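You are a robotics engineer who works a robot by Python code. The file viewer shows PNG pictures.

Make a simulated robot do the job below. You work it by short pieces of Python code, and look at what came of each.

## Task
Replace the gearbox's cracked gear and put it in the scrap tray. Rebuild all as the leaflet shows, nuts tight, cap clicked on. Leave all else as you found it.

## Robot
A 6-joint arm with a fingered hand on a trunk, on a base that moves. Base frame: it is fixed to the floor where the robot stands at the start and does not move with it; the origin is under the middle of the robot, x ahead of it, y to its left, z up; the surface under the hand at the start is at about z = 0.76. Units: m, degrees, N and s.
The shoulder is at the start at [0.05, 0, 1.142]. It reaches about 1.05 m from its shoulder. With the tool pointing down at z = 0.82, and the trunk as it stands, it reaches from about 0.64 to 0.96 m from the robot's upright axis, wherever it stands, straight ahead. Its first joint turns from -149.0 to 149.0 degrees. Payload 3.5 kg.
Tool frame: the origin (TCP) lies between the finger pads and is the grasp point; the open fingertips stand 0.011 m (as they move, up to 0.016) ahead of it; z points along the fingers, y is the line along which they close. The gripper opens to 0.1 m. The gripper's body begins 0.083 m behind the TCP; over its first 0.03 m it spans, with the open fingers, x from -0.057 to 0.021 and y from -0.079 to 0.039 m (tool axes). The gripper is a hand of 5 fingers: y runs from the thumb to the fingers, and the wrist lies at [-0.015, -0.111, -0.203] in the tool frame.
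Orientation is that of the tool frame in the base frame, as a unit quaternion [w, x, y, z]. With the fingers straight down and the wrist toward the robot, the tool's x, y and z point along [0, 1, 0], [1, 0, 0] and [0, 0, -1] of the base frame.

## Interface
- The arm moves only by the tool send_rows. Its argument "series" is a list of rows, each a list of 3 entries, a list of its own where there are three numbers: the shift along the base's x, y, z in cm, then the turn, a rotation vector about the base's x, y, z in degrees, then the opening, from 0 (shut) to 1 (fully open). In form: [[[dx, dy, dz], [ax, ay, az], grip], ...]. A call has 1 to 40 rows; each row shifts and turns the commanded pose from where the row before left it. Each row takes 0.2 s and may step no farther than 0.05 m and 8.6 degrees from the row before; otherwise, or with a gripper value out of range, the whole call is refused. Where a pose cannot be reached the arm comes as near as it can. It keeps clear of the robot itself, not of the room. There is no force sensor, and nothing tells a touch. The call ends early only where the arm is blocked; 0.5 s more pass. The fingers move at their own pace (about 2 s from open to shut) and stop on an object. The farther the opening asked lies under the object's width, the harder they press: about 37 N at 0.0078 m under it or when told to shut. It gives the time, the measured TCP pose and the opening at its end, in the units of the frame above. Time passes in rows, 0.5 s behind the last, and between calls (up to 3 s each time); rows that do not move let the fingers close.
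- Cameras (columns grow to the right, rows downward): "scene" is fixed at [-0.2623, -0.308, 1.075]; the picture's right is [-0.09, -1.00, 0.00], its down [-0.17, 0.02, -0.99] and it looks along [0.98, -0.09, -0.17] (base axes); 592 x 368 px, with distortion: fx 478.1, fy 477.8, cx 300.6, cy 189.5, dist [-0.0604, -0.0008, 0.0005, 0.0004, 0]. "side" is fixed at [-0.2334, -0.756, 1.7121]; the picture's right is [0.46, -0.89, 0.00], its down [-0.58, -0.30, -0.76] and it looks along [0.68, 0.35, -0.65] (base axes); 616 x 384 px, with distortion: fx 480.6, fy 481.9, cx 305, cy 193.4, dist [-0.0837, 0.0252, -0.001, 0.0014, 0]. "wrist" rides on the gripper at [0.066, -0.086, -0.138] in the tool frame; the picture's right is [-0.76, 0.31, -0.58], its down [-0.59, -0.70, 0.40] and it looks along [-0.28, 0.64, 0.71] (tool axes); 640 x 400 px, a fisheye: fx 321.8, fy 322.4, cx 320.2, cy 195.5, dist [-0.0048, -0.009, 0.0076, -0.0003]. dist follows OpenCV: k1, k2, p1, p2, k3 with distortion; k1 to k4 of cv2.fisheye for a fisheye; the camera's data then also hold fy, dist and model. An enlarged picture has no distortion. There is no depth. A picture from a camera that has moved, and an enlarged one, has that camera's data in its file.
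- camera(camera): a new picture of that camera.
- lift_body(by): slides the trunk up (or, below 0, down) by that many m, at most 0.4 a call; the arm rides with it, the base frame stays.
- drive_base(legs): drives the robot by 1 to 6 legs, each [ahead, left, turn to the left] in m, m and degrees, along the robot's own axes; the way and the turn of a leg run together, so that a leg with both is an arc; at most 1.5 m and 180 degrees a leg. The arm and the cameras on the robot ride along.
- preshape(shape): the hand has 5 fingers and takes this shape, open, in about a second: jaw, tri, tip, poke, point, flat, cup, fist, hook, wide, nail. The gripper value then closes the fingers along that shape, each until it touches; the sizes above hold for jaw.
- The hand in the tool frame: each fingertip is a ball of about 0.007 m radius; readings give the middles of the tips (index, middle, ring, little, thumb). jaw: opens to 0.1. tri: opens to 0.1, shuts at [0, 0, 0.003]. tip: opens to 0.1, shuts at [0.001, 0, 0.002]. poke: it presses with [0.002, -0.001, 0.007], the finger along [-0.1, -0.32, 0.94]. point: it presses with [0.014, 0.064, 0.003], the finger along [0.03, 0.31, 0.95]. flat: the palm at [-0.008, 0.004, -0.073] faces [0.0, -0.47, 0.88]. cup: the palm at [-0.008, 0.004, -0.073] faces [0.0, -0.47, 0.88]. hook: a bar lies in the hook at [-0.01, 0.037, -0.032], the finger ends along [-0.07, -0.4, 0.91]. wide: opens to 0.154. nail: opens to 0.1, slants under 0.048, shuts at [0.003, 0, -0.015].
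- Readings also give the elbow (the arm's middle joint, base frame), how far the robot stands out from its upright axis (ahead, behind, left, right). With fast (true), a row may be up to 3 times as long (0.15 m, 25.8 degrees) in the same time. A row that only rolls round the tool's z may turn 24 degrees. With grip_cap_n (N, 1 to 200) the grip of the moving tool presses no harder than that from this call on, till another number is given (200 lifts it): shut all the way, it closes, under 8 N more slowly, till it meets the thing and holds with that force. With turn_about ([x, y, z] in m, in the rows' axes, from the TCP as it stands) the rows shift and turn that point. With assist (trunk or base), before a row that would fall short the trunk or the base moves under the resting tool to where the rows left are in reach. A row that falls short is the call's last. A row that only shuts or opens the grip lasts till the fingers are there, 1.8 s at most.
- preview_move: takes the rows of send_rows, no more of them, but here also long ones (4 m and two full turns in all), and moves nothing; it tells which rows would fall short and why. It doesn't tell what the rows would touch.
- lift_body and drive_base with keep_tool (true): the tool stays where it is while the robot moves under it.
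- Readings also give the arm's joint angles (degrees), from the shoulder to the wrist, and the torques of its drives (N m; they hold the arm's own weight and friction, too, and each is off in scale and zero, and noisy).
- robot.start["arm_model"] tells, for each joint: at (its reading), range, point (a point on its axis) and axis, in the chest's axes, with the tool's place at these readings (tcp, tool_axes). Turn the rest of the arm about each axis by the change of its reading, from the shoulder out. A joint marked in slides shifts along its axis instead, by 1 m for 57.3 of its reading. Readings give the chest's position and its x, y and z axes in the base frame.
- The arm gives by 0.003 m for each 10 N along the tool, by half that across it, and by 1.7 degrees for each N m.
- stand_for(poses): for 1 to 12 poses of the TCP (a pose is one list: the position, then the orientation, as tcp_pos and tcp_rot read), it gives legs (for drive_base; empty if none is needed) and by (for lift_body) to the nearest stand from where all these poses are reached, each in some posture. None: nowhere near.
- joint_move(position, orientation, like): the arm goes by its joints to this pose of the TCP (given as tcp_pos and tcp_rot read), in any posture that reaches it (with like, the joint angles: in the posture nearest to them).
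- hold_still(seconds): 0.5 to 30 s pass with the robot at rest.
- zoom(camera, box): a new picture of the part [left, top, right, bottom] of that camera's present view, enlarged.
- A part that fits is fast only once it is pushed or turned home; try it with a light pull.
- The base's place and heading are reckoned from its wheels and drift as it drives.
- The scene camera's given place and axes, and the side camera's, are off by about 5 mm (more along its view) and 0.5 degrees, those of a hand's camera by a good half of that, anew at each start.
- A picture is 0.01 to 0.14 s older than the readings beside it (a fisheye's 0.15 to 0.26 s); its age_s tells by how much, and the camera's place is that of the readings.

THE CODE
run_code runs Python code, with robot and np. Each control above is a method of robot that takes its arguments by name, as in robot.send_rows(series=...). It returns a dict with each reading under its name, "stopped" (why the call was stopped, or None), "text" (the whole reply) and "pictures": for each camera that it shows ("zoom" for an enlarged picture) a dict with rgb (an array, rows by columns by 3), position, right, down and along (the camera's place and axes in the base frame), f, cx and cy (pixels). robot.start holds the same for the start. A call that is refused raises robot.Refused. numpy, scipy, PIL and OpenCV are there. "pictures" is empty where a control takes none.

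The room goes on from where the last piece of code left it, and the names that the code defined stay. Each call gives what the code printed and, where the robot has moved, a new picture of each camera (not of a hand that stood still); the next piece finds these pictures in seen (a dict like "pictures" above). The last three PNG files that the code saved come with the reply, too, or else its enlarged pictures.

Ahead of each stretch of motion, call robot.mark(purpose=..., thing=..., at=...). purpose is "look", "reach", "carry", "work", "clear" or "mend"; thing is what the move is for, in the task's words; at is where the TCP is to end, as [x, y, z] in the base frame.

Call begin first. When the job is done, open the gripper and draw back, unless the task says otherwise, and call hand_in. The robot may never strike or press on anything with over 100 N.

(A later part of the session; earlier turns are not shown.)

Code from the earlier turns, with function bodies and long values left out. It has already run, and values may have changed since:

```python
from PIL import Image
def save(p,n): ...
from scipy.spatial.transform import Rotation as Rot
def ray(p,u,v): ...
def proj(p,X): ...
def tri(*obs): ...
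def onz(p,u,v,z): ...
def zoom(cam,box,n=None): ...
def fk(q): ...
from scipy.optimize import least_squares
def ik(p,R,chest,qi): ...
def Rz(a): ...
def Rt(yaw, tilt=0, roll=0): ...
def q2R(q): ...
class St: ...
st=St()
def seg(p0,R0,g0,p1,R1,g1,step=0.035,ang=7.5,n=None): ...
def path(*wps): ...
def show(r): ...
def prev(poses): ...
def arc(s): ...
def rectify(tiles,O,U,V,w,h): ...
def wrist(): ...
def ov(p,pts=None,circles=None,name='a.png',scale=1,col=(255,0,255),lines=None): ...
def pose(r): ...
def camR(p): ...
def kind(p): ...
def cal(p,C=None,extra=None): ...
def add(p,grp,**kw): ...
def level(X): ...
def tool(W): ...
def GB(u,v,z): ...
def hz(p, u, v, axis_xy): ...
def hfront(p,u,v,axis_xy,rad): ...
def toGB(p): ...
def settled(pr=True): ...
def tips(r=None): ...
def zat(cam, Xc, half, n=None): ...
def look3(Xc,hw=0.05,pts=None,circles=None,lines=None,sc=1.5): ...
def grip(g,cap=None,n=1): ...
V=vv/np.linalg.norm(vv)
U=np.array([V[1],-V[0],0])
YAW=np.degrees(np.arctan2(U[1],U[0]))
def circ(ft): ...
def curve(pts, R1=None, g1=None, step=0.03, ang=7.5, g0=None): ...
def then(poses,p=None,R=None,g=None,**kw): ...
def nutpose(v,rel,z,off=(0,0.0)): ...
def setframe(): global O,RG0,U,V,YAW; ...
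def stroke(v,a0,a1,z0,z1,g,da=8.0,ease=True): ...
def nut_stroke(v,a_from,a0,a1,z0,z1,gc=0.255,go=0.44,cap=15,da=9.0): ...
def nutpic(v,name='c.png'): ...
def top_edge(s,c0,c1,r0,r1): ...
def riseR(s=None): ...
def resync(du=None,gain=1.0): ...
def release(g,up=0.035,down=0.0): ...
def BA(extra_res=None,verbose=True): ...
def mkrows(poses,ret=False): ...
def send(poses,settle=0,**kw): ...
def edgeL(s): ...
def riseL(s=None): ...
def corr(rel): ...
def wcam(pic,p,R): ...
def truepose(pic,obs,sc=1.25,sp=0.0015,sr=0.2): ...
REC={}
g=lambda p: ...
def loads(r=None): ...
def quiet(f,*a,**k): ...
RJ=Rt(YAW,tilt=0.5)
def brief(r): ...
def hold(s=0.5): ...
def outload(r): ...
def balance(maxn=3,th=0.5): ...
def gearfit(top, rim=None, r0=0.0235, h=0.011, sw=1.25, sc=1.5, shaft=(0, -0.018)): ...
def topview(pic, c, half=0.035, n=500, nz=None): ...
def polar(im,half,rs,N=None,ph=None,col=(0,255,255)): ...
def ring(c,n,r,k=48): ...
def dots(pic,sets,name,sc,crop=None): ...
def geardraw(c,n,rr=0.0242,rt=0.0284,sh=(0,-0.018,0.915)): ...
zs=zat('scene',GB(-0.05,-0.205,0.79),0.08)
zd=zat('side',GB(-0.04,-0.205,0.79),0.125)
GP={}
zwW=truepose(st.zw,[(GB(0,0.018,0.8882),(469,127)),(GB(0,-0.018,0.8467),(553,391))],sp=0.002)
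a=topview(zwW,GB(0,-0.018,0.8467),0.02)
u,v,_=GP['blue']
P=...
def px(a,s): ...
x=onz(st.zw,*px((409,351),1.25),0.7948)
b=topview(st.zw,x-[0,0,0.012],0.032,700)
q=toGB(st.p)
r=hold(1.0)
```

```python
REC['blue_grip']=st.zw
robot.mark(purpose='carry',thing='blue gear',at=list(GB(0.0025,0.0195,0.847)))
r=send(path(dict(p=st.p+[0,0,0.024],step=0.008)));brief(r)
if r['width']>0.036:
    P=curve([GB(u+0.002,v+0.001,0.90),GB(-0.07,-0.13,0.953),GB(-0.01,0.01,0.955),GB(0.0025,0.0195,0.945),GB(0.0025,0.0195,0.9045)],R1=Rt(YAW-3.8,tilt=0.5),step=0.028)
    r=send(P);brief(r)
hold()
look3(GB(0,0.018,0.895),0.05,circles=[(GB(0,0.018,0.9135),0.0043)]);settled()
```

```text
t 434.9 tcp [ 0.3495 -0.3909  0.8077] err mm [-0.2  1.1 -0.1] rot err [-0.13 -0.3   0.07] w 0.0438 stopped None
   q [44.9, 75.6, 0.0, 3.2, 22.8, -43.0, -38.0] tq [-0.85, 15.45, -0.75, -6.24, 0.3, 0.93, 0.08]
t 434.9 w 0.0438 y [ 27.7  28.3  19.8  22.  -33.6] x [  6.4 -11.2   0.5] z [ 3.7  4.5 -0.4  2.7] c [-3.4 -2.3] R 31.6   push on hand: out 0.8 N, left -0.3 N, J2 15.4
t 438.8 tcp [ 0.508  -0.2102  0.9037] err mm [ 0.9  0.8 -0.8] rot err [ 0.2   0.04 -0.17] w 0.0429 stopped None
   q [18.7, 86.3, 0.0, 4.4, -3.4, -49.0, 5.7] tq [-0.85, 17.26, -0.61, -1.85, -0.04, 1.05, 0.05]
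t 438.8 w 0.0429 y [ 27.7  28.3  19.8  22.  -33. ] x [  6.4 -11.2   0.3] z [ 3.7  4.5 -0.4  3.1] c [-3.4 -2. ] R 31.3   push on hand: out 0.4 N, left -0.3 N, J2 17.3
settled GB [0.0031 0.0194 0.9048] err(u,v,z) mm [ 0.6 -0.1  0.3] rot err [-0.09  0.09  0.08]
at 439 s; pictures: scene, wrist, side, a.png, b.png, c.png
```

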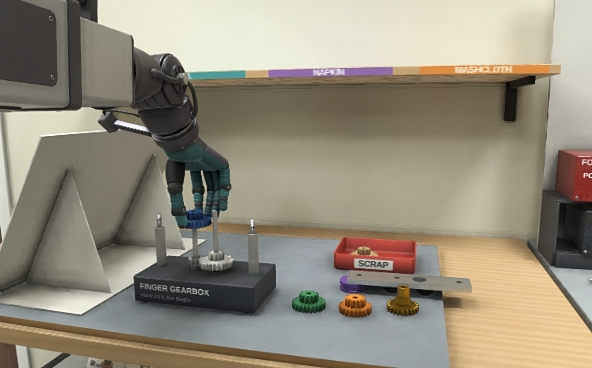

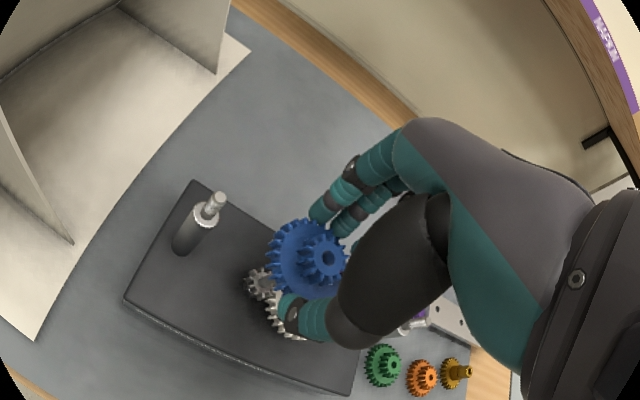

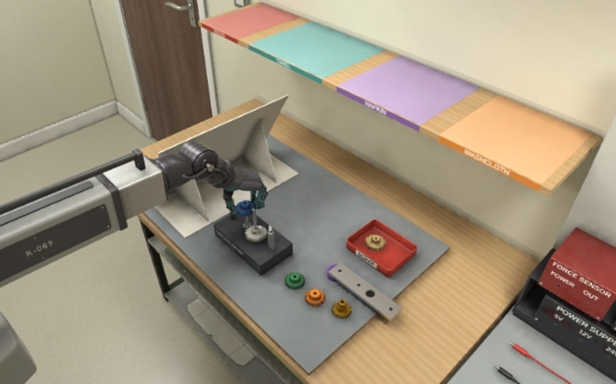

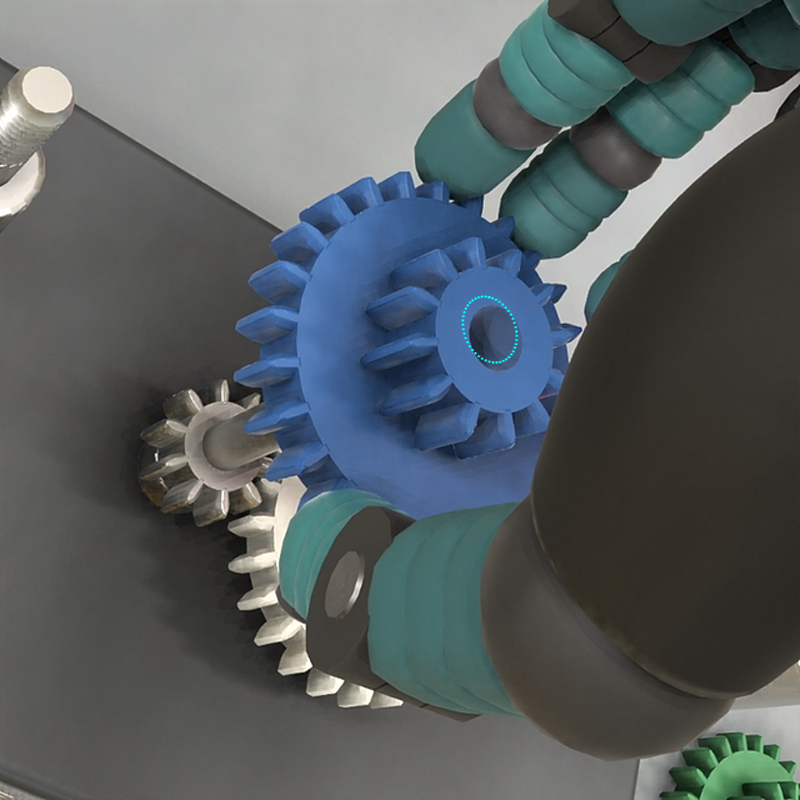

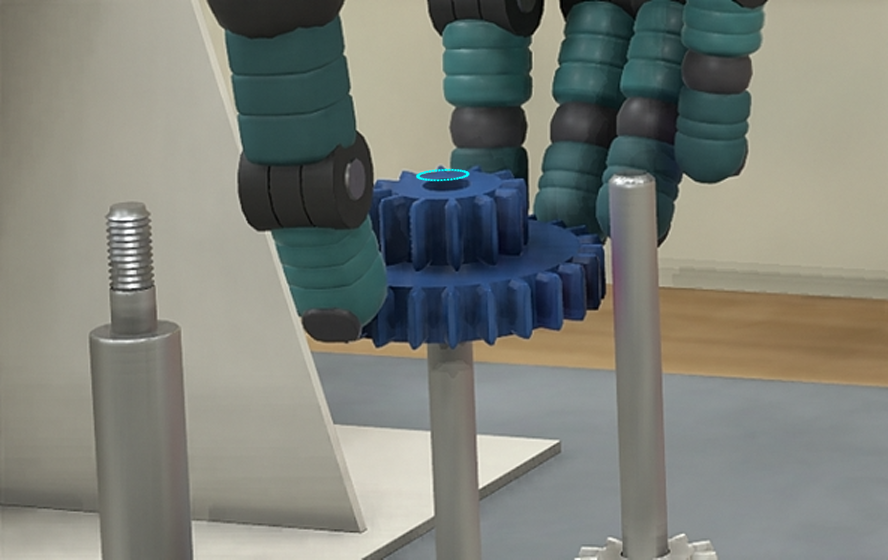

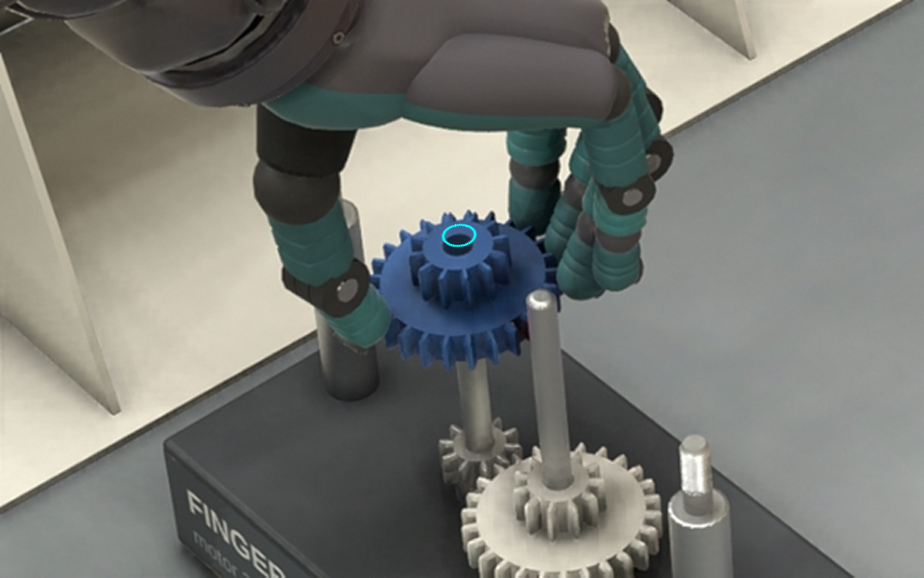

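```python
def gearfit(top,rim=None,r0=0.0225,h=0.012,H=0.022,sw=1.25,sc=1.5,shaft=(0,-0.018),sr=0.0003):
    pics={'w':(st.zw,sw),'s':(st.zs,sc),'d':(st.zd,sc)}
    c0,e=tri(*[(pics[k][0],*px(v,pics[k][1])) for k,v in top.items()])
    print('top bore GB',toGB(c0),e)
    if not rim: return c0
    def nrm(x): n=x[3]*U+x[4]*V+np.array([0,0,1.]);return n/np.linalg.norm(n)
    def f(x):
        c=x[:3];n=nrm(x);res=[]
        for k,v in top.items():
            p,s=pics[k];off=x[6:9] if k=='w' else 0
            o,d=ray(p,*px(v,s));w=c-(o+off);res+=list((w-d*(w@d))/0.0002)
        for k,vs in rim.items():
            p,s=pics[k];off=x[6:9] if k=='w' else 0
            for v in vs:
                o,d=ray(p,*px(v,s));o=o+off;cc=c-h*n
                Xp=o+d*((cc-o)@n)/(d@n);res.append((np.linalg.norm(Xp-cc)-x[5])/0.0003)
        return np.r_[res,x[6:9]/0.0005,x[3:5]/0.2,(x[5]-r0)/sr]
    s=least_squares(f,np.r_[c0,0,0,r0,0,0,0],x_scale=1e-3);x=s.x;n=nrm(x);b=x[:3]-H*n
    print('top',toGB(x[:3]),'lean(u,v) deg',np.degrees(x[3:5]).round(1),'r',round(x[5],4),'bottom',toGB(b),'off mm',((toGB(b)[:2]-shaft)*1000).round(1),'wrist off',(x[6:9]*1000).round(1),'cost',round(s.cost,1))
    return x[:3],n
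def geardraw(c,n,rr,rt,sh,h=0.012,H=0.022):
    Z=np.array([0,0,1.])
    sets=[(ring(c,n,0.0044,20),(255,0,255)),(ring(c-h*n,n,rr),(255,0,255)),(ring(c-(H-0.001)*n,n,rt),(255,0,0)),(ring(c-H*n,n,0.0044,20),(255,0,0)),(ring(GB(*sh),Z,0.004,20),(0,255,255)),(ring(GB(sh[0],sh[1],sh[2]-0.012),Z,0.004,20),(0,255,255)),(ring(GB(sh[0],sh[1],sh[2]-0.03),Z,0.004,20),(0,255,255))]
    dots(st.zw,sets,'a.png',1.25);dots(st.zs,sets,'b.png',3.5,(c-0.017*n,450,330));dots(st.zd,sets,'c.png',4.5,(c-0.02*n,450,400))
st.zw=truepose(st.zw,[(GB(0,0.08,0.9051),(48,90)),(GB(0,0.018,0.8357),(227,444))])
c,n=gearfit({'w':(496,338),'s':(446,184),'d':(458,245)},{'w':[(298,340),(305,285),(328,238),(365,208),(410,197),(450,202),(500,228),(303,395),(322,445),(350,480),(410,515)]},r0=0.0224,shaft=(0,0.018))
geardraw(c,n,0.0224,0.0266,(0,0.018,0.8882))
```

```text
true GB [0.0018 0.02   0.9046] true-cmd mm [-0.8  0.5  0.1] res [ 0.4 -0.4 -0.7  0.6]
top bore GB [-0.0015  0.0166  0.9121] [0.0002, 0.0001, 0.0003]
top [-0.0016  0.0165  0.9121] lean(u,v) deg [-3.9 -1.8] r 0.0223 bottom [-0.0001  0.0172  0.8901] off mm [-0.1 -0.8] wrist off [-0.4 -0.2 -0. ] cost 5.6
at 439 s; pictures: a.png, b.png, c.png
```

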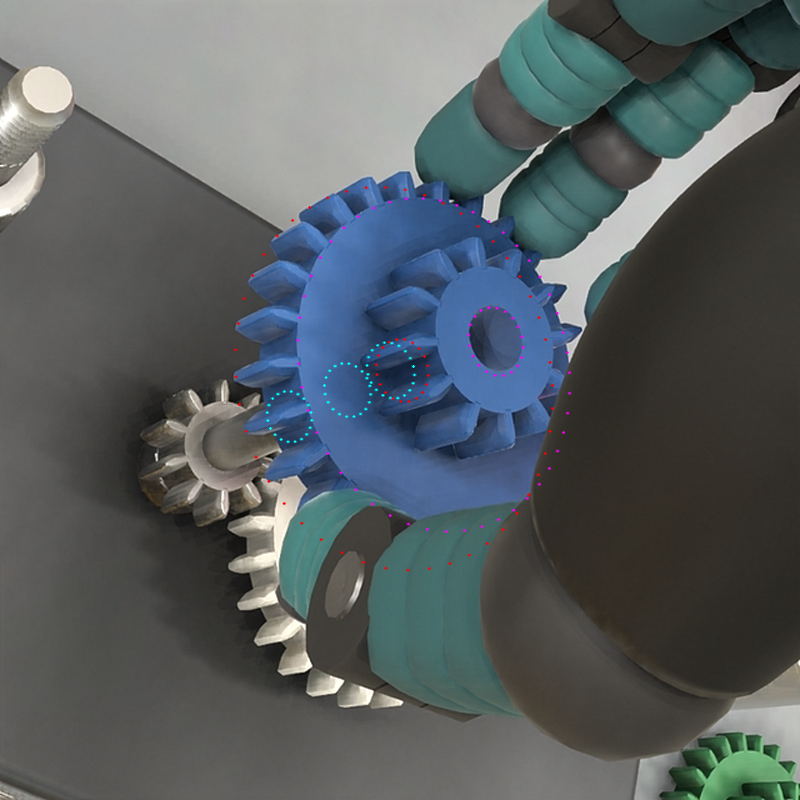

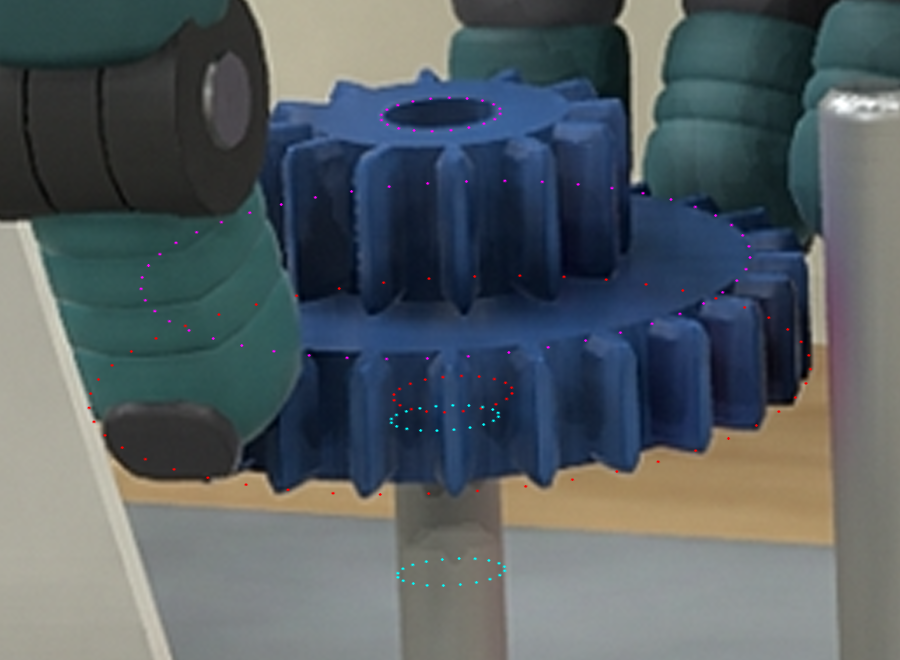

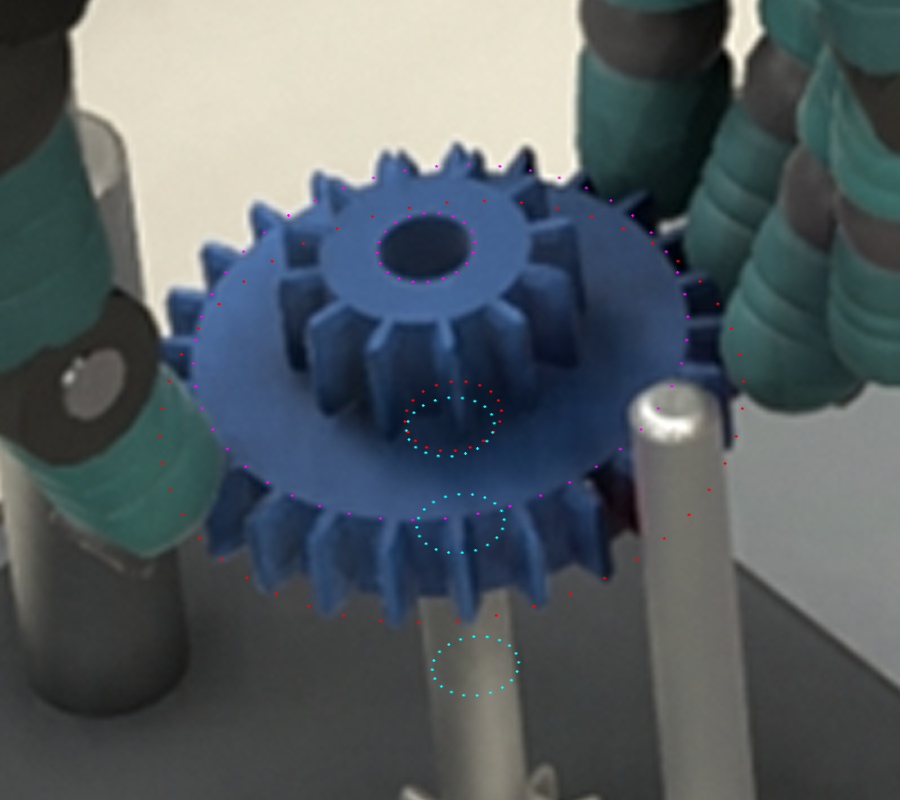

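```python
Z3=np.array([0,0,1.])
def about(piv,lu=0,lv=0,yaw=0,sh=(0,0,0)):
    Q=Rot.from_rotvec(np.radians(lu)*V-np.radians(lv)*U+np.radians(yaw)*Z3).as_matrix()
    return piv+Q@(st.p-piv)+sh[0]*U+sh[1]*V+sh[2]*Z3,Q@st.R
def feel(p,R,gap,depth=0.003,rad=0.0007,n=7):
    P=seg(st.p,st.R,st.g,p-[0,0,gap*0.7],R,st.g,n=2)+[(p-[0,0,gap+0.0008],R,st.g)]
    for k in range(1,n+1):
        a=2*np.pi*k/(n-1);rr=rad*(k<n)
        P.append((p+rr*(np.cos(a)*U+np.sin(a)*V)-[0,0,gap+0.0008+(depth-0.0008)*k/n],R,st.g))
    return P
b=c-0.022*n
p,R=about(b,2.5,1.2,0,(-0.0002,0.0007,0))
r=send(feel(p,R,b[2]-0.8885,depth=0.0035));brief(r);hold()
look3(GB(0,0.018,0.895),0.05,circles=[(GB(0,0.018,0.907),0.0043)]);settled()
```

```text
t 441.7 tcp [ 0.508  -0.2091  0.9001] err mm [0.2 1.1 0.9] rot err [-0.28 -0.07 -0.01] w 0.0429 stopped None
   q [18.0, 86.3, 0.0, 4.9, -5.4, -51.5, 6.5] tq [-0.64, 17.26, -0.59, -1.9, -0.07, 1.03, 0.06]
t 441.7 w 0.0429 y [ 27.7  28.3  19.8  22.  -33. ] x [  6.4 -11.2   0.3] z [ 3.7  4.5 -0.4  3.1] c [-3.4 -2. ] R 31.3   push on hand: out 0.5 N, left 0.0 N, J2 17.3
settled GB [0.0024 0.021  0.8989] err(u,v,z) mm [-0.5  0.5 -0.3] rot err [-0.34  0.08  0.03]
at 442 s; pictures: scene, wrist, side, a.png, b.png, c.png
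```

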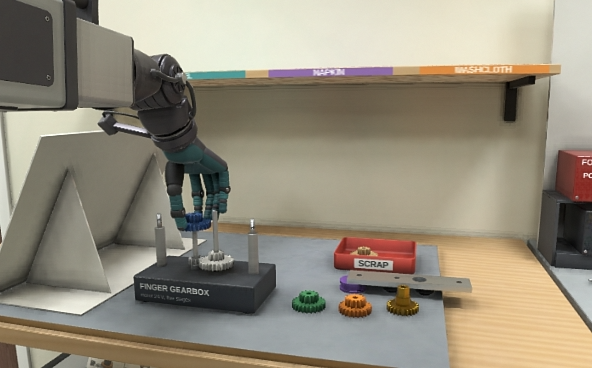

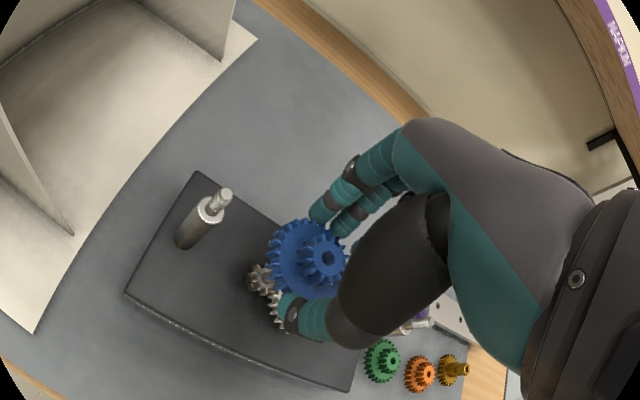

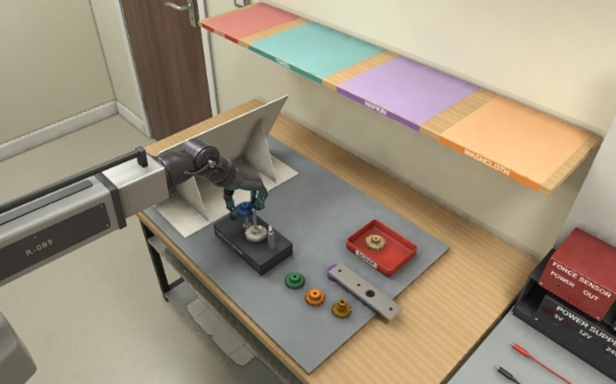

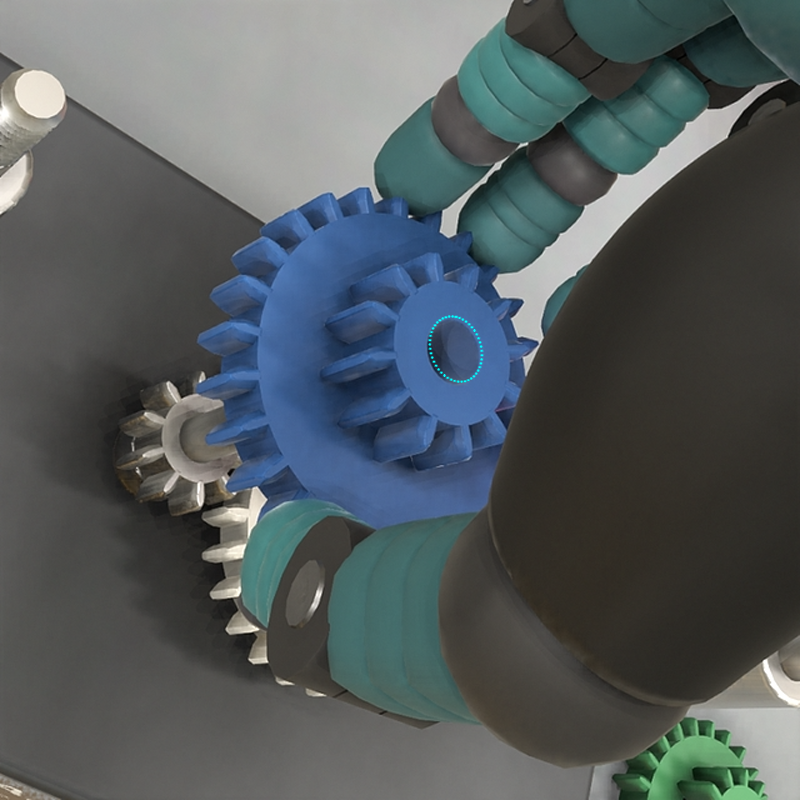

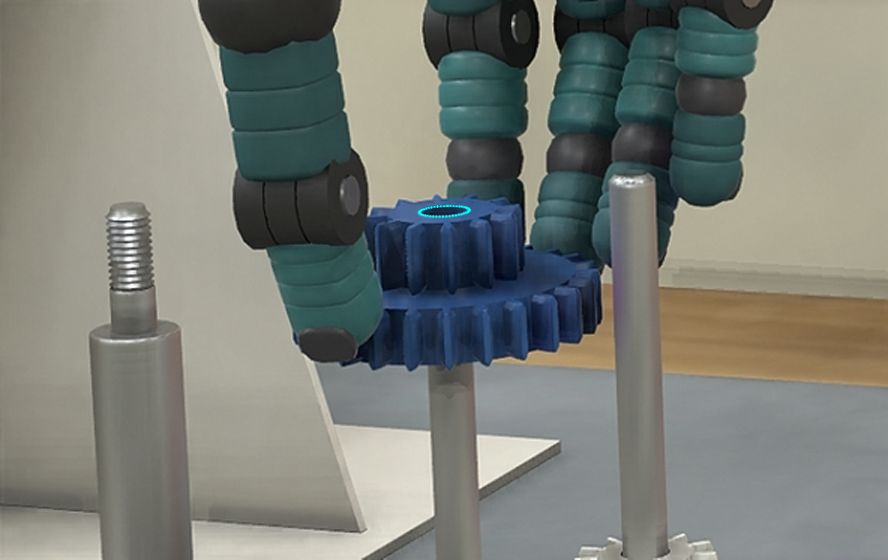

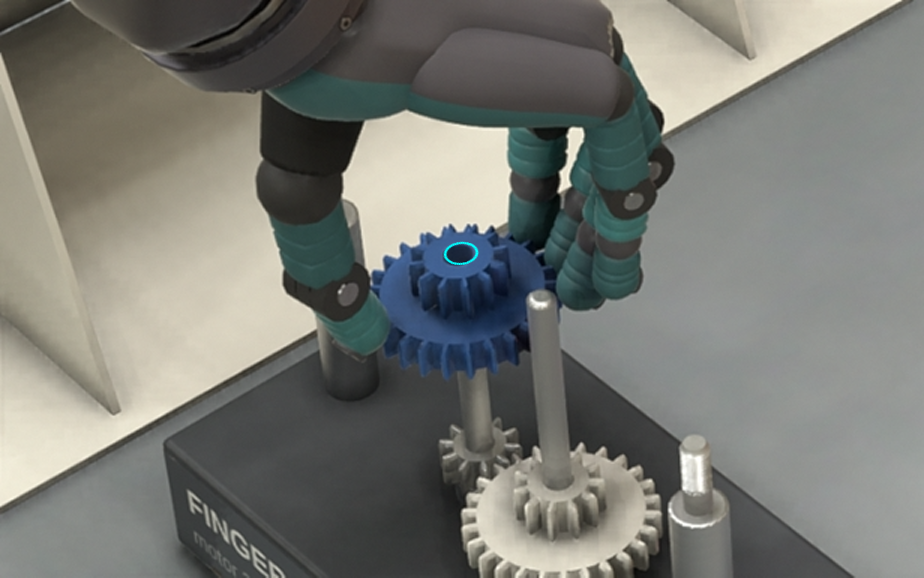

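```python
r=send(path(dict(p=st.p-[0,0,0.008],step=0.004),dict(p=np.r_[st.p[:2],0.8635],step=0.008)));brief(r);hold()
look3(GB(0,0.012,0.86),0.05,circles=[(GB(0,0.018,0.8713),0.0043)]);settled()
b=topview(st.zw,GB(0,0.018,0.8593),0.032,700)
Image.fromarray(polar(b,0.032,[0.030],25,3.6)).save('c.png')
```

```text
t 443.8 tcp [ 0.5078 -0.2098  0.8633] err mm [ 0.   0.4 -0.2] rot err [-0.28 -0.07 -0.01] w 0.0418 stopped None
   q [18.1, 82.7, 0.0, 5.1, -5.6, -47.9, 6.9] tq [0.46, 16.22, -0.66, -4.76, -0.41, 0.6, -0.01]
t 443.8 w 0.0418 y [ 27.7  28.   19.8  22.  -33.8] x [  6.4 -11.1  -2. ] z [ 3.7  5.1 -0.4  2.6] c [-2.9 -2.4] R 31.5   push on hand: out 1.4 N, left 1.7 N, J2 16.2
settled GB [0.0031 0.0214 0.8636] err(u,v,z) mm [0.2 1.  0.1] rot err [-0.35  0.05  0.04]
at 444 s; pictures: scene, wrist, side, a.png, b.png, c.png
```

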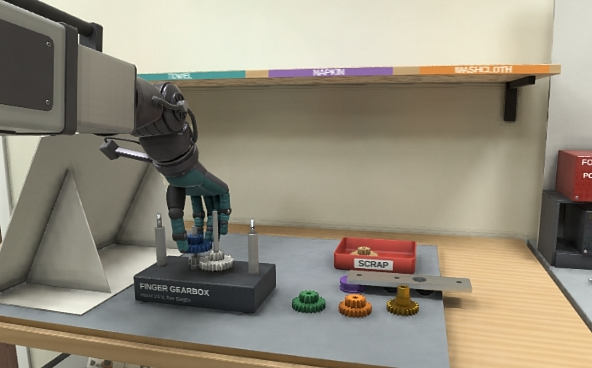

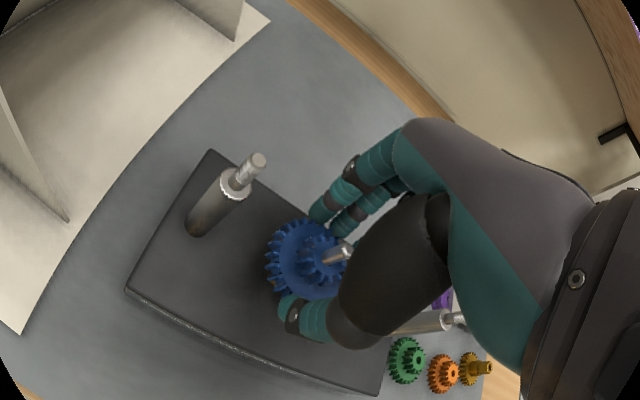

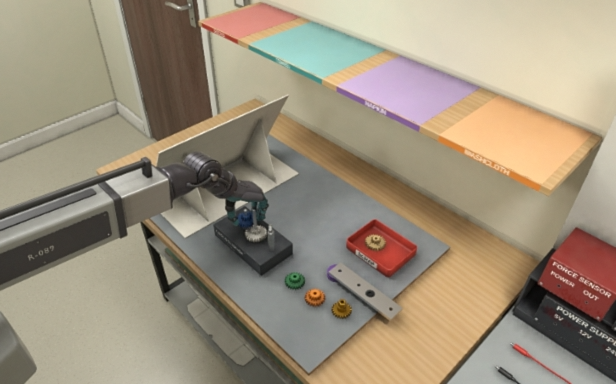

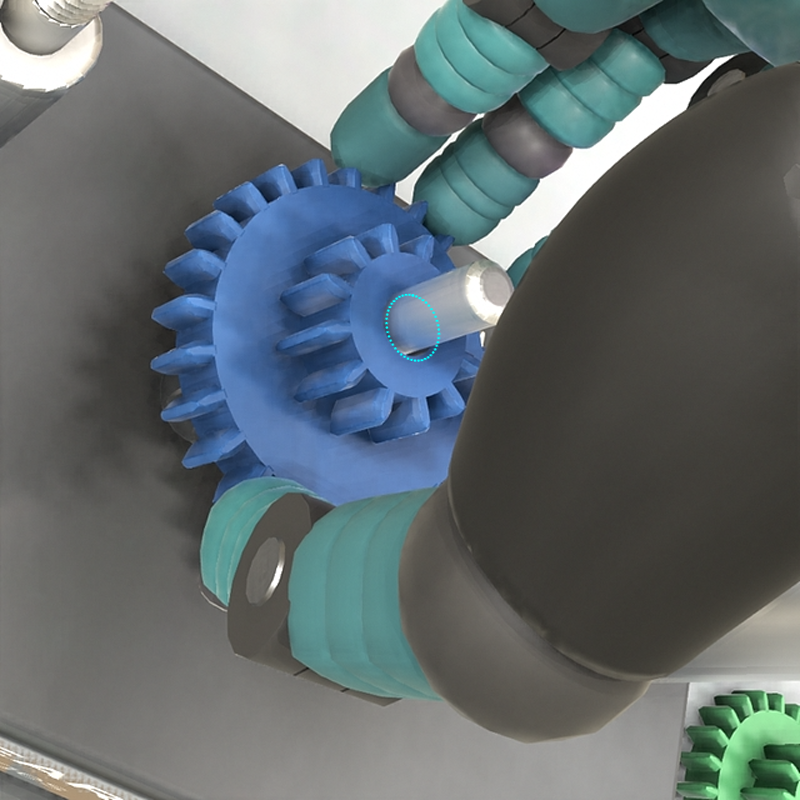

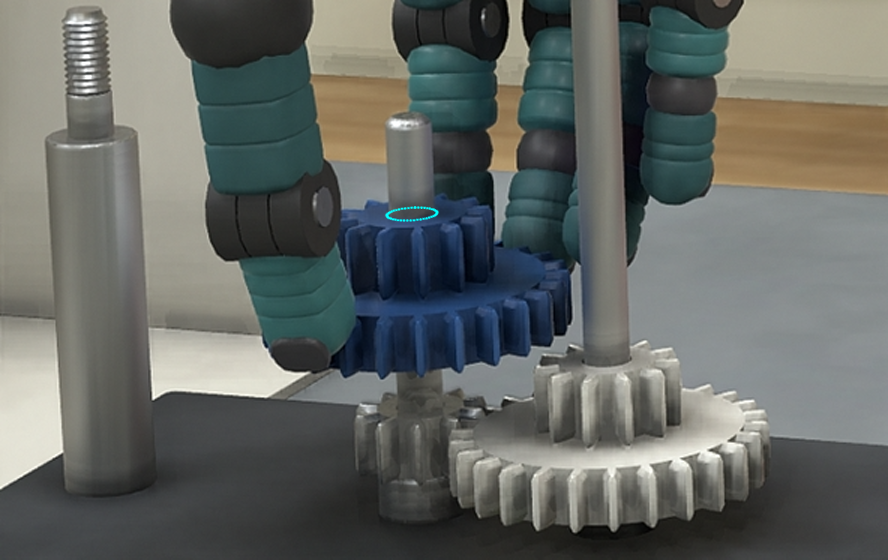

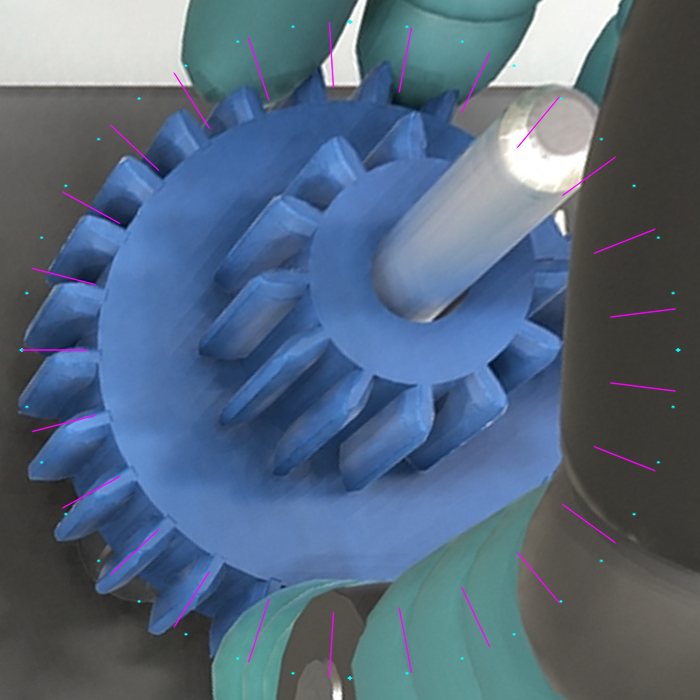

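```python
p,R=about(GB(0,0.018,0.85),0,0,-2.8,(0.0002,0.0003,-0.0015))
r=send(path(dict(p=p,R=R,n=1),dict(p=np.r_[p[:2],0.8505],step=0.003)));brief(r);hold()
look3(GB(0,0.005,0.848),0.05,circles=[(GB(0,0.018,0.8577),0.0043)]);settled()
```

```text
t 445.6 tcp [ 0.5094 -0.2101  0.8516] err mm [1.2 0.1 1.1] rot err [-0.3   0.08  0.05] w 0.0411 stopped None
   q [17.5, 81.6, 0.0, 5.3, -8.4, -47.3, 11.6] tq [-1.17, 15.1, -0.67, -3.46, 0.05, 0.51, 0.04]
t 445.6 w 0.0411 y [ 27.7  27.   19.8  22.  -32.1] x [  6.4 -10.5  -1.4] z [ 3.7  5.2 -0.4  2.9] c [-0.8 -1.8] R 30.3   push on hand: out -0.4 N, left -0.8 N, J2 15.1
settled GB [0.0046 0.0202 0.8528] err(u,v,z) mm [ 1.3 -0.4  2.3] rot err [-0.26  0.29  0.06]
at 446 s; pictures: scene, wrist, side, a.png, b.png, c.png
```

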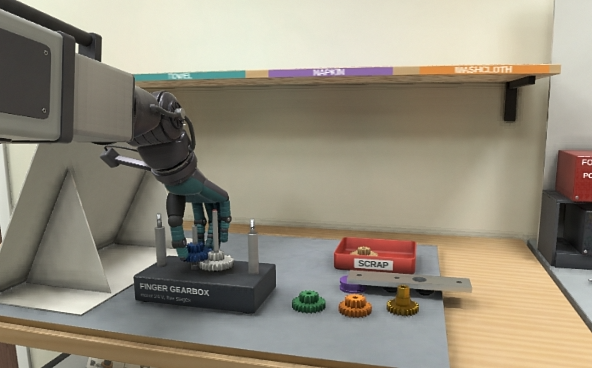

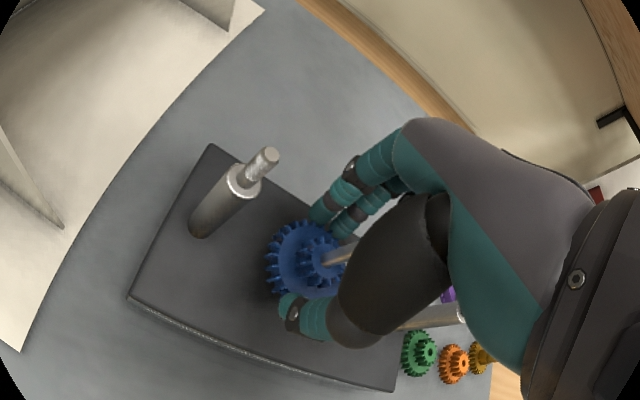

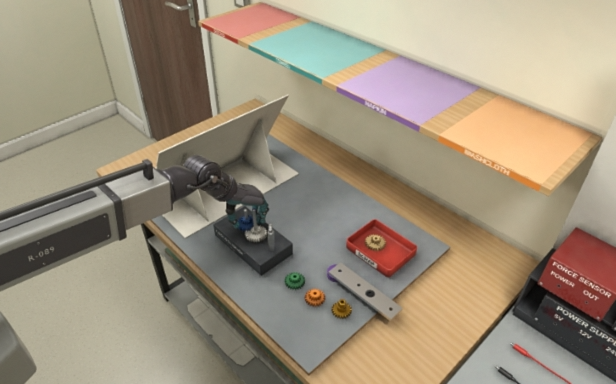

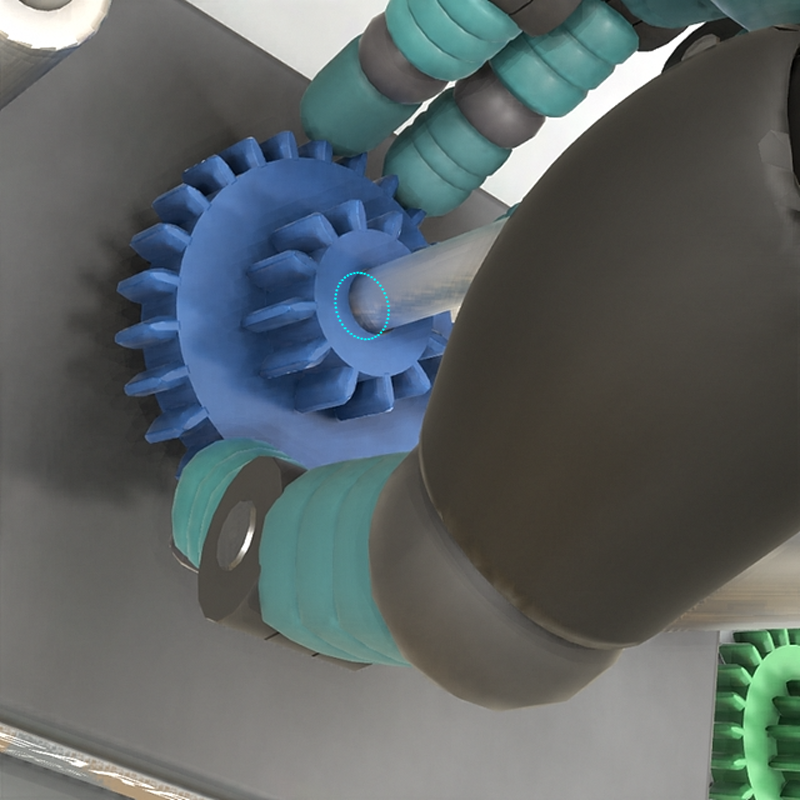

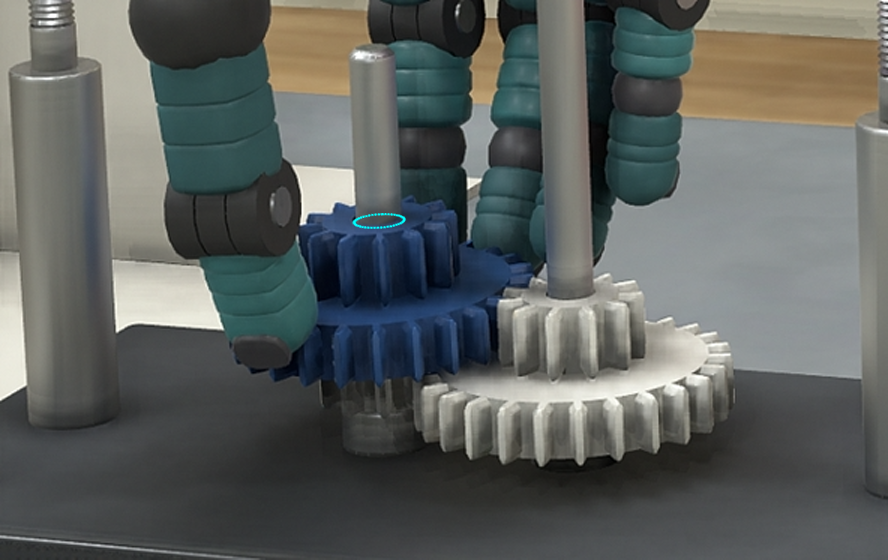

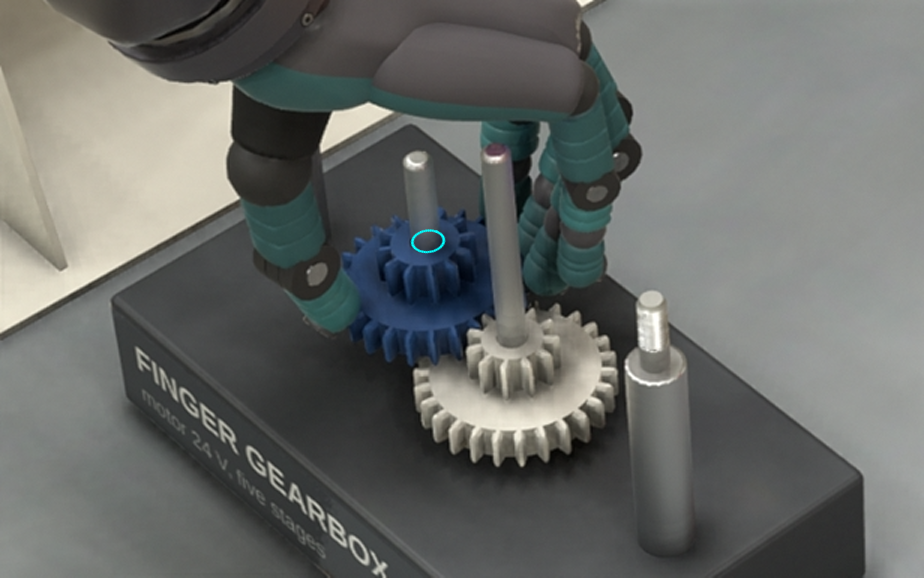

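```python
robot.mark(purpose='clear',thing='blue gear',at=list(np.r_[st.p[:2],0.885]))
r=send([(st.p+[0,0,0.001],st.R,st.g),(st.p+[0,0,0.001],st.R,0.62)]);brief(r)
r=send(path(dict(p=np.r_[st.p[:2],0.885],step=0.014)));hold()
look3(GB(0,0.005,0.848),0.045,circles=[(GB(0,0.018,0.8577),0.0043),(GB(0,-0.018,0.8467),0.0043)]);settled()
b=topview(st.zw,GB(0,0.018,0.8577),0.02,600)
Image.fromarray(polar(b,0.02,[0.017],12,0)).save('c.png')
```

```text
t 447.8 tcp [ 0.5093 -0.2105  0.8515] err mm [ 1.1 -0.3  0. ] rot err [-0.24 -0.02  0.05] w 0.0625 stopped None
   q [17.5, 81.5, 0.0, 5.3, -8.4, -47.1, 11.6] tq [-0.81, 17.1, -0.58, -3.78, -0.11, 0.95, 0.06]
t 447.8 w 0.0625 y [ 38.5  38.4  38.4  39.5 -39.3] x [  5.7 -10.9  -0.3] z [4.1 4.7 0.1 3.3] c [-2.4 -0. ] R 39.3   push on hand: out -0.1 N, left -0.2 N, J2 17.1
t 448.8 tcp [ 0.5082 -0.2089  0.8863] err mm [0.  1.3 1.3] rot err [-0.24 -0.02  0.05] w 0.0622 stopped None
   q [17.5, 84.9, 0.0, 5.0, -8.0, -50.4, 11.0] tq [-0.76, 16.72, -0.78, -1.77, -0.09, 0.89, 0.02]
settled GB [0.003  0.0213 0.8868] err(u,v,z) mm [-0.3  0.7  1.8] rot err [-0.32  0.03  0.02]
at 449 s; pictures: scene, wrist, side, a.png, b.png, c.png
```

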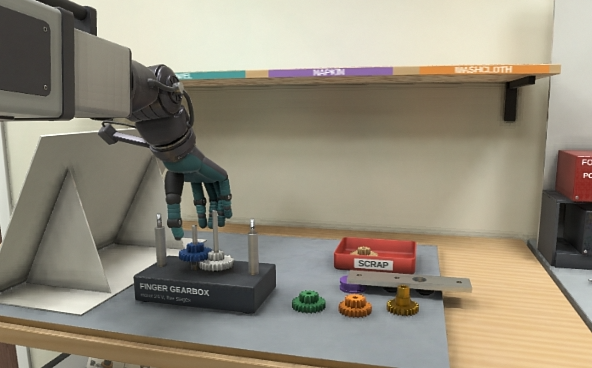

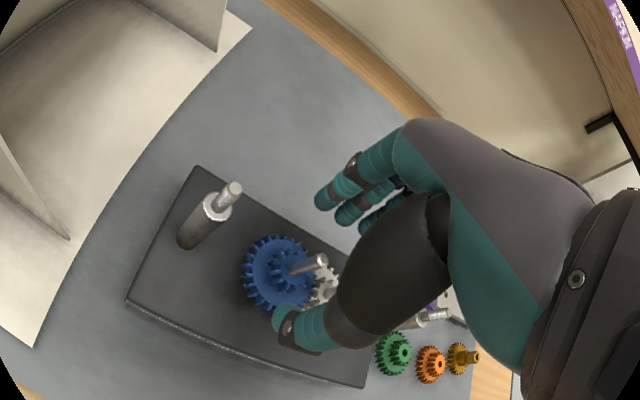

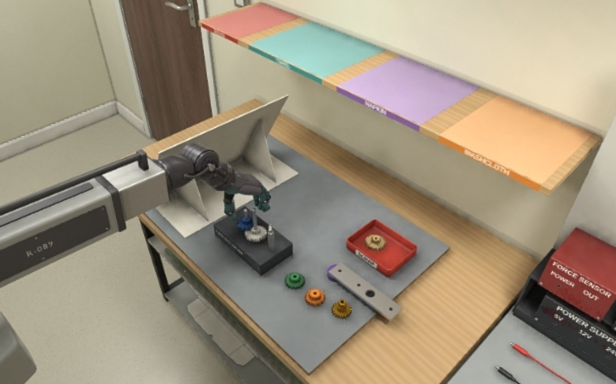

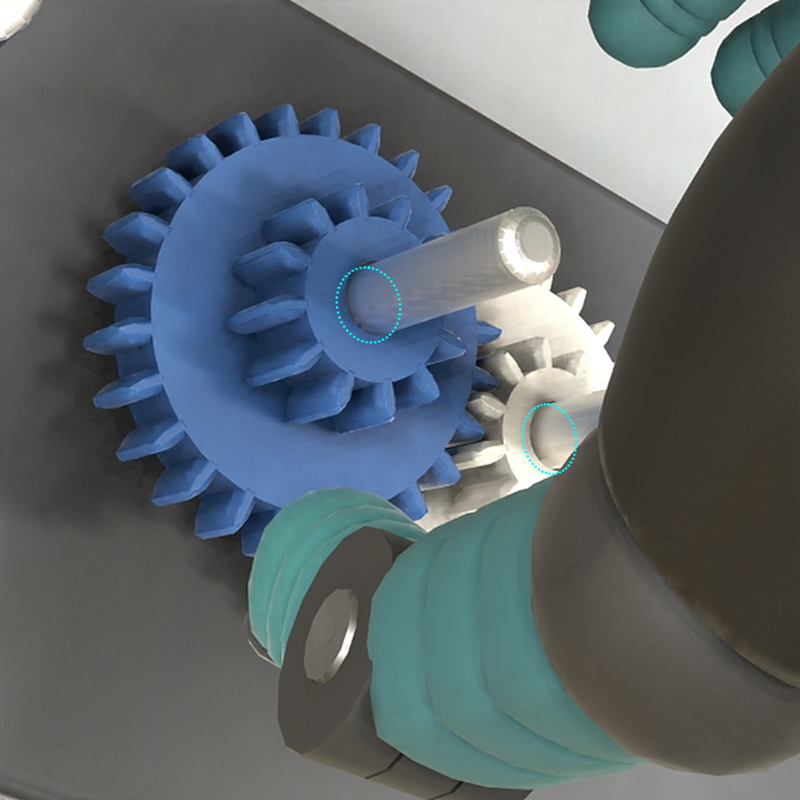

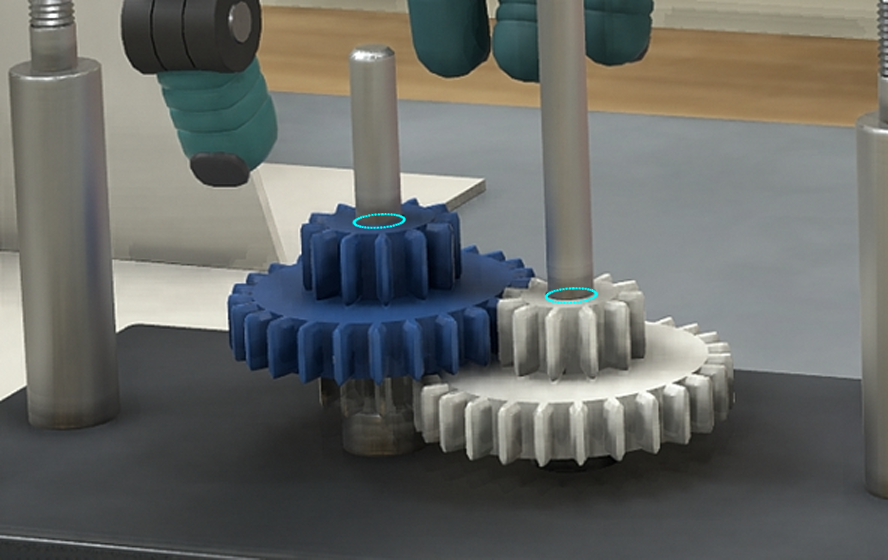

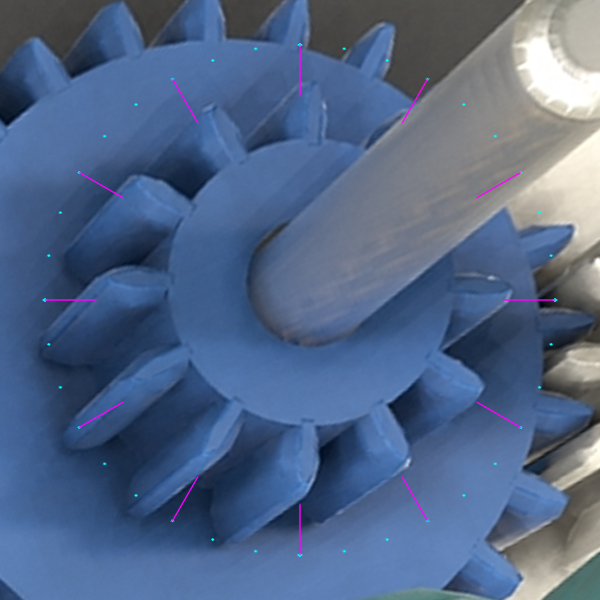

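```python
u,v,_=GP['green'];q=toGB(st.p)
robot.mark(purpose='reach',thing='green gear',at=list(GB(u+0.0025,v+0.0015,0.7842)))
P=curve([GB(q[0],q[1],0.955),GB(0.0,-0.06,0.955),GB(u+0.0025,v+0.0015,0.935),GB(u+0.0025,v+0.0015,0.81)],R1=RJ,g1=0.62,step=0.035)
print(np.array([toGB(p[0]) for p in P]).round(3))
r=send(P);hold()
st.zw=zat('wrist',GB(u,v,0.794),0.05);ov(st.zw,None,[(GB(u,v,0.7948),0.0043)],'a.png',1.25);settled()
b=topview(st.zw,GB(u,v,0.7828),0.032,700)
Image.fromarray(polar(b,0.032,[0.030],24,8)).save('c.png')
```

```text
[[ 0.003  0.021  0.902]
 [ 0.003  0.021  0.924]
 [ 0.003  0.01   0.947]
 [ 0.002 -0.018  0.955]
 [ 0.001 -0.05   0.954]
 [-0.    -0.083  0.95 ]
 [-0.001 -0.117  0.945]
 [-0.002 -0.147  0.931]
 [-0.002 -0.164  0.904]
 [-0.002 -0.168  0.875]
 [-0.002 -0.168  0.849]
 [-0.002 -0.168  0.827]
 [-0.002 -0.168  0.81 ]]
t 452.3 tcp [ 0.4396 -0.3863  0.8091] err mm [-0.7  0.2 -0.9] rot err [-0.21  0.21  0.06] w 0.0622 stopped None
   q [38.1, 77.5, 0.0, 6.8, 16.6, -42.8, -27.7] tq [-0.86, 18.11, -0.71, -6.06, 0.23, 0.82, 0.09]
settled GB [-0.0032 -0.168   0.8095] err(u,v,z) mm [-1.2  0.3 -0.5] rot err [-0.14  0.19 -0.08]
at 453 s; pictures: scene, wrist, side, a.png, c.png
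```

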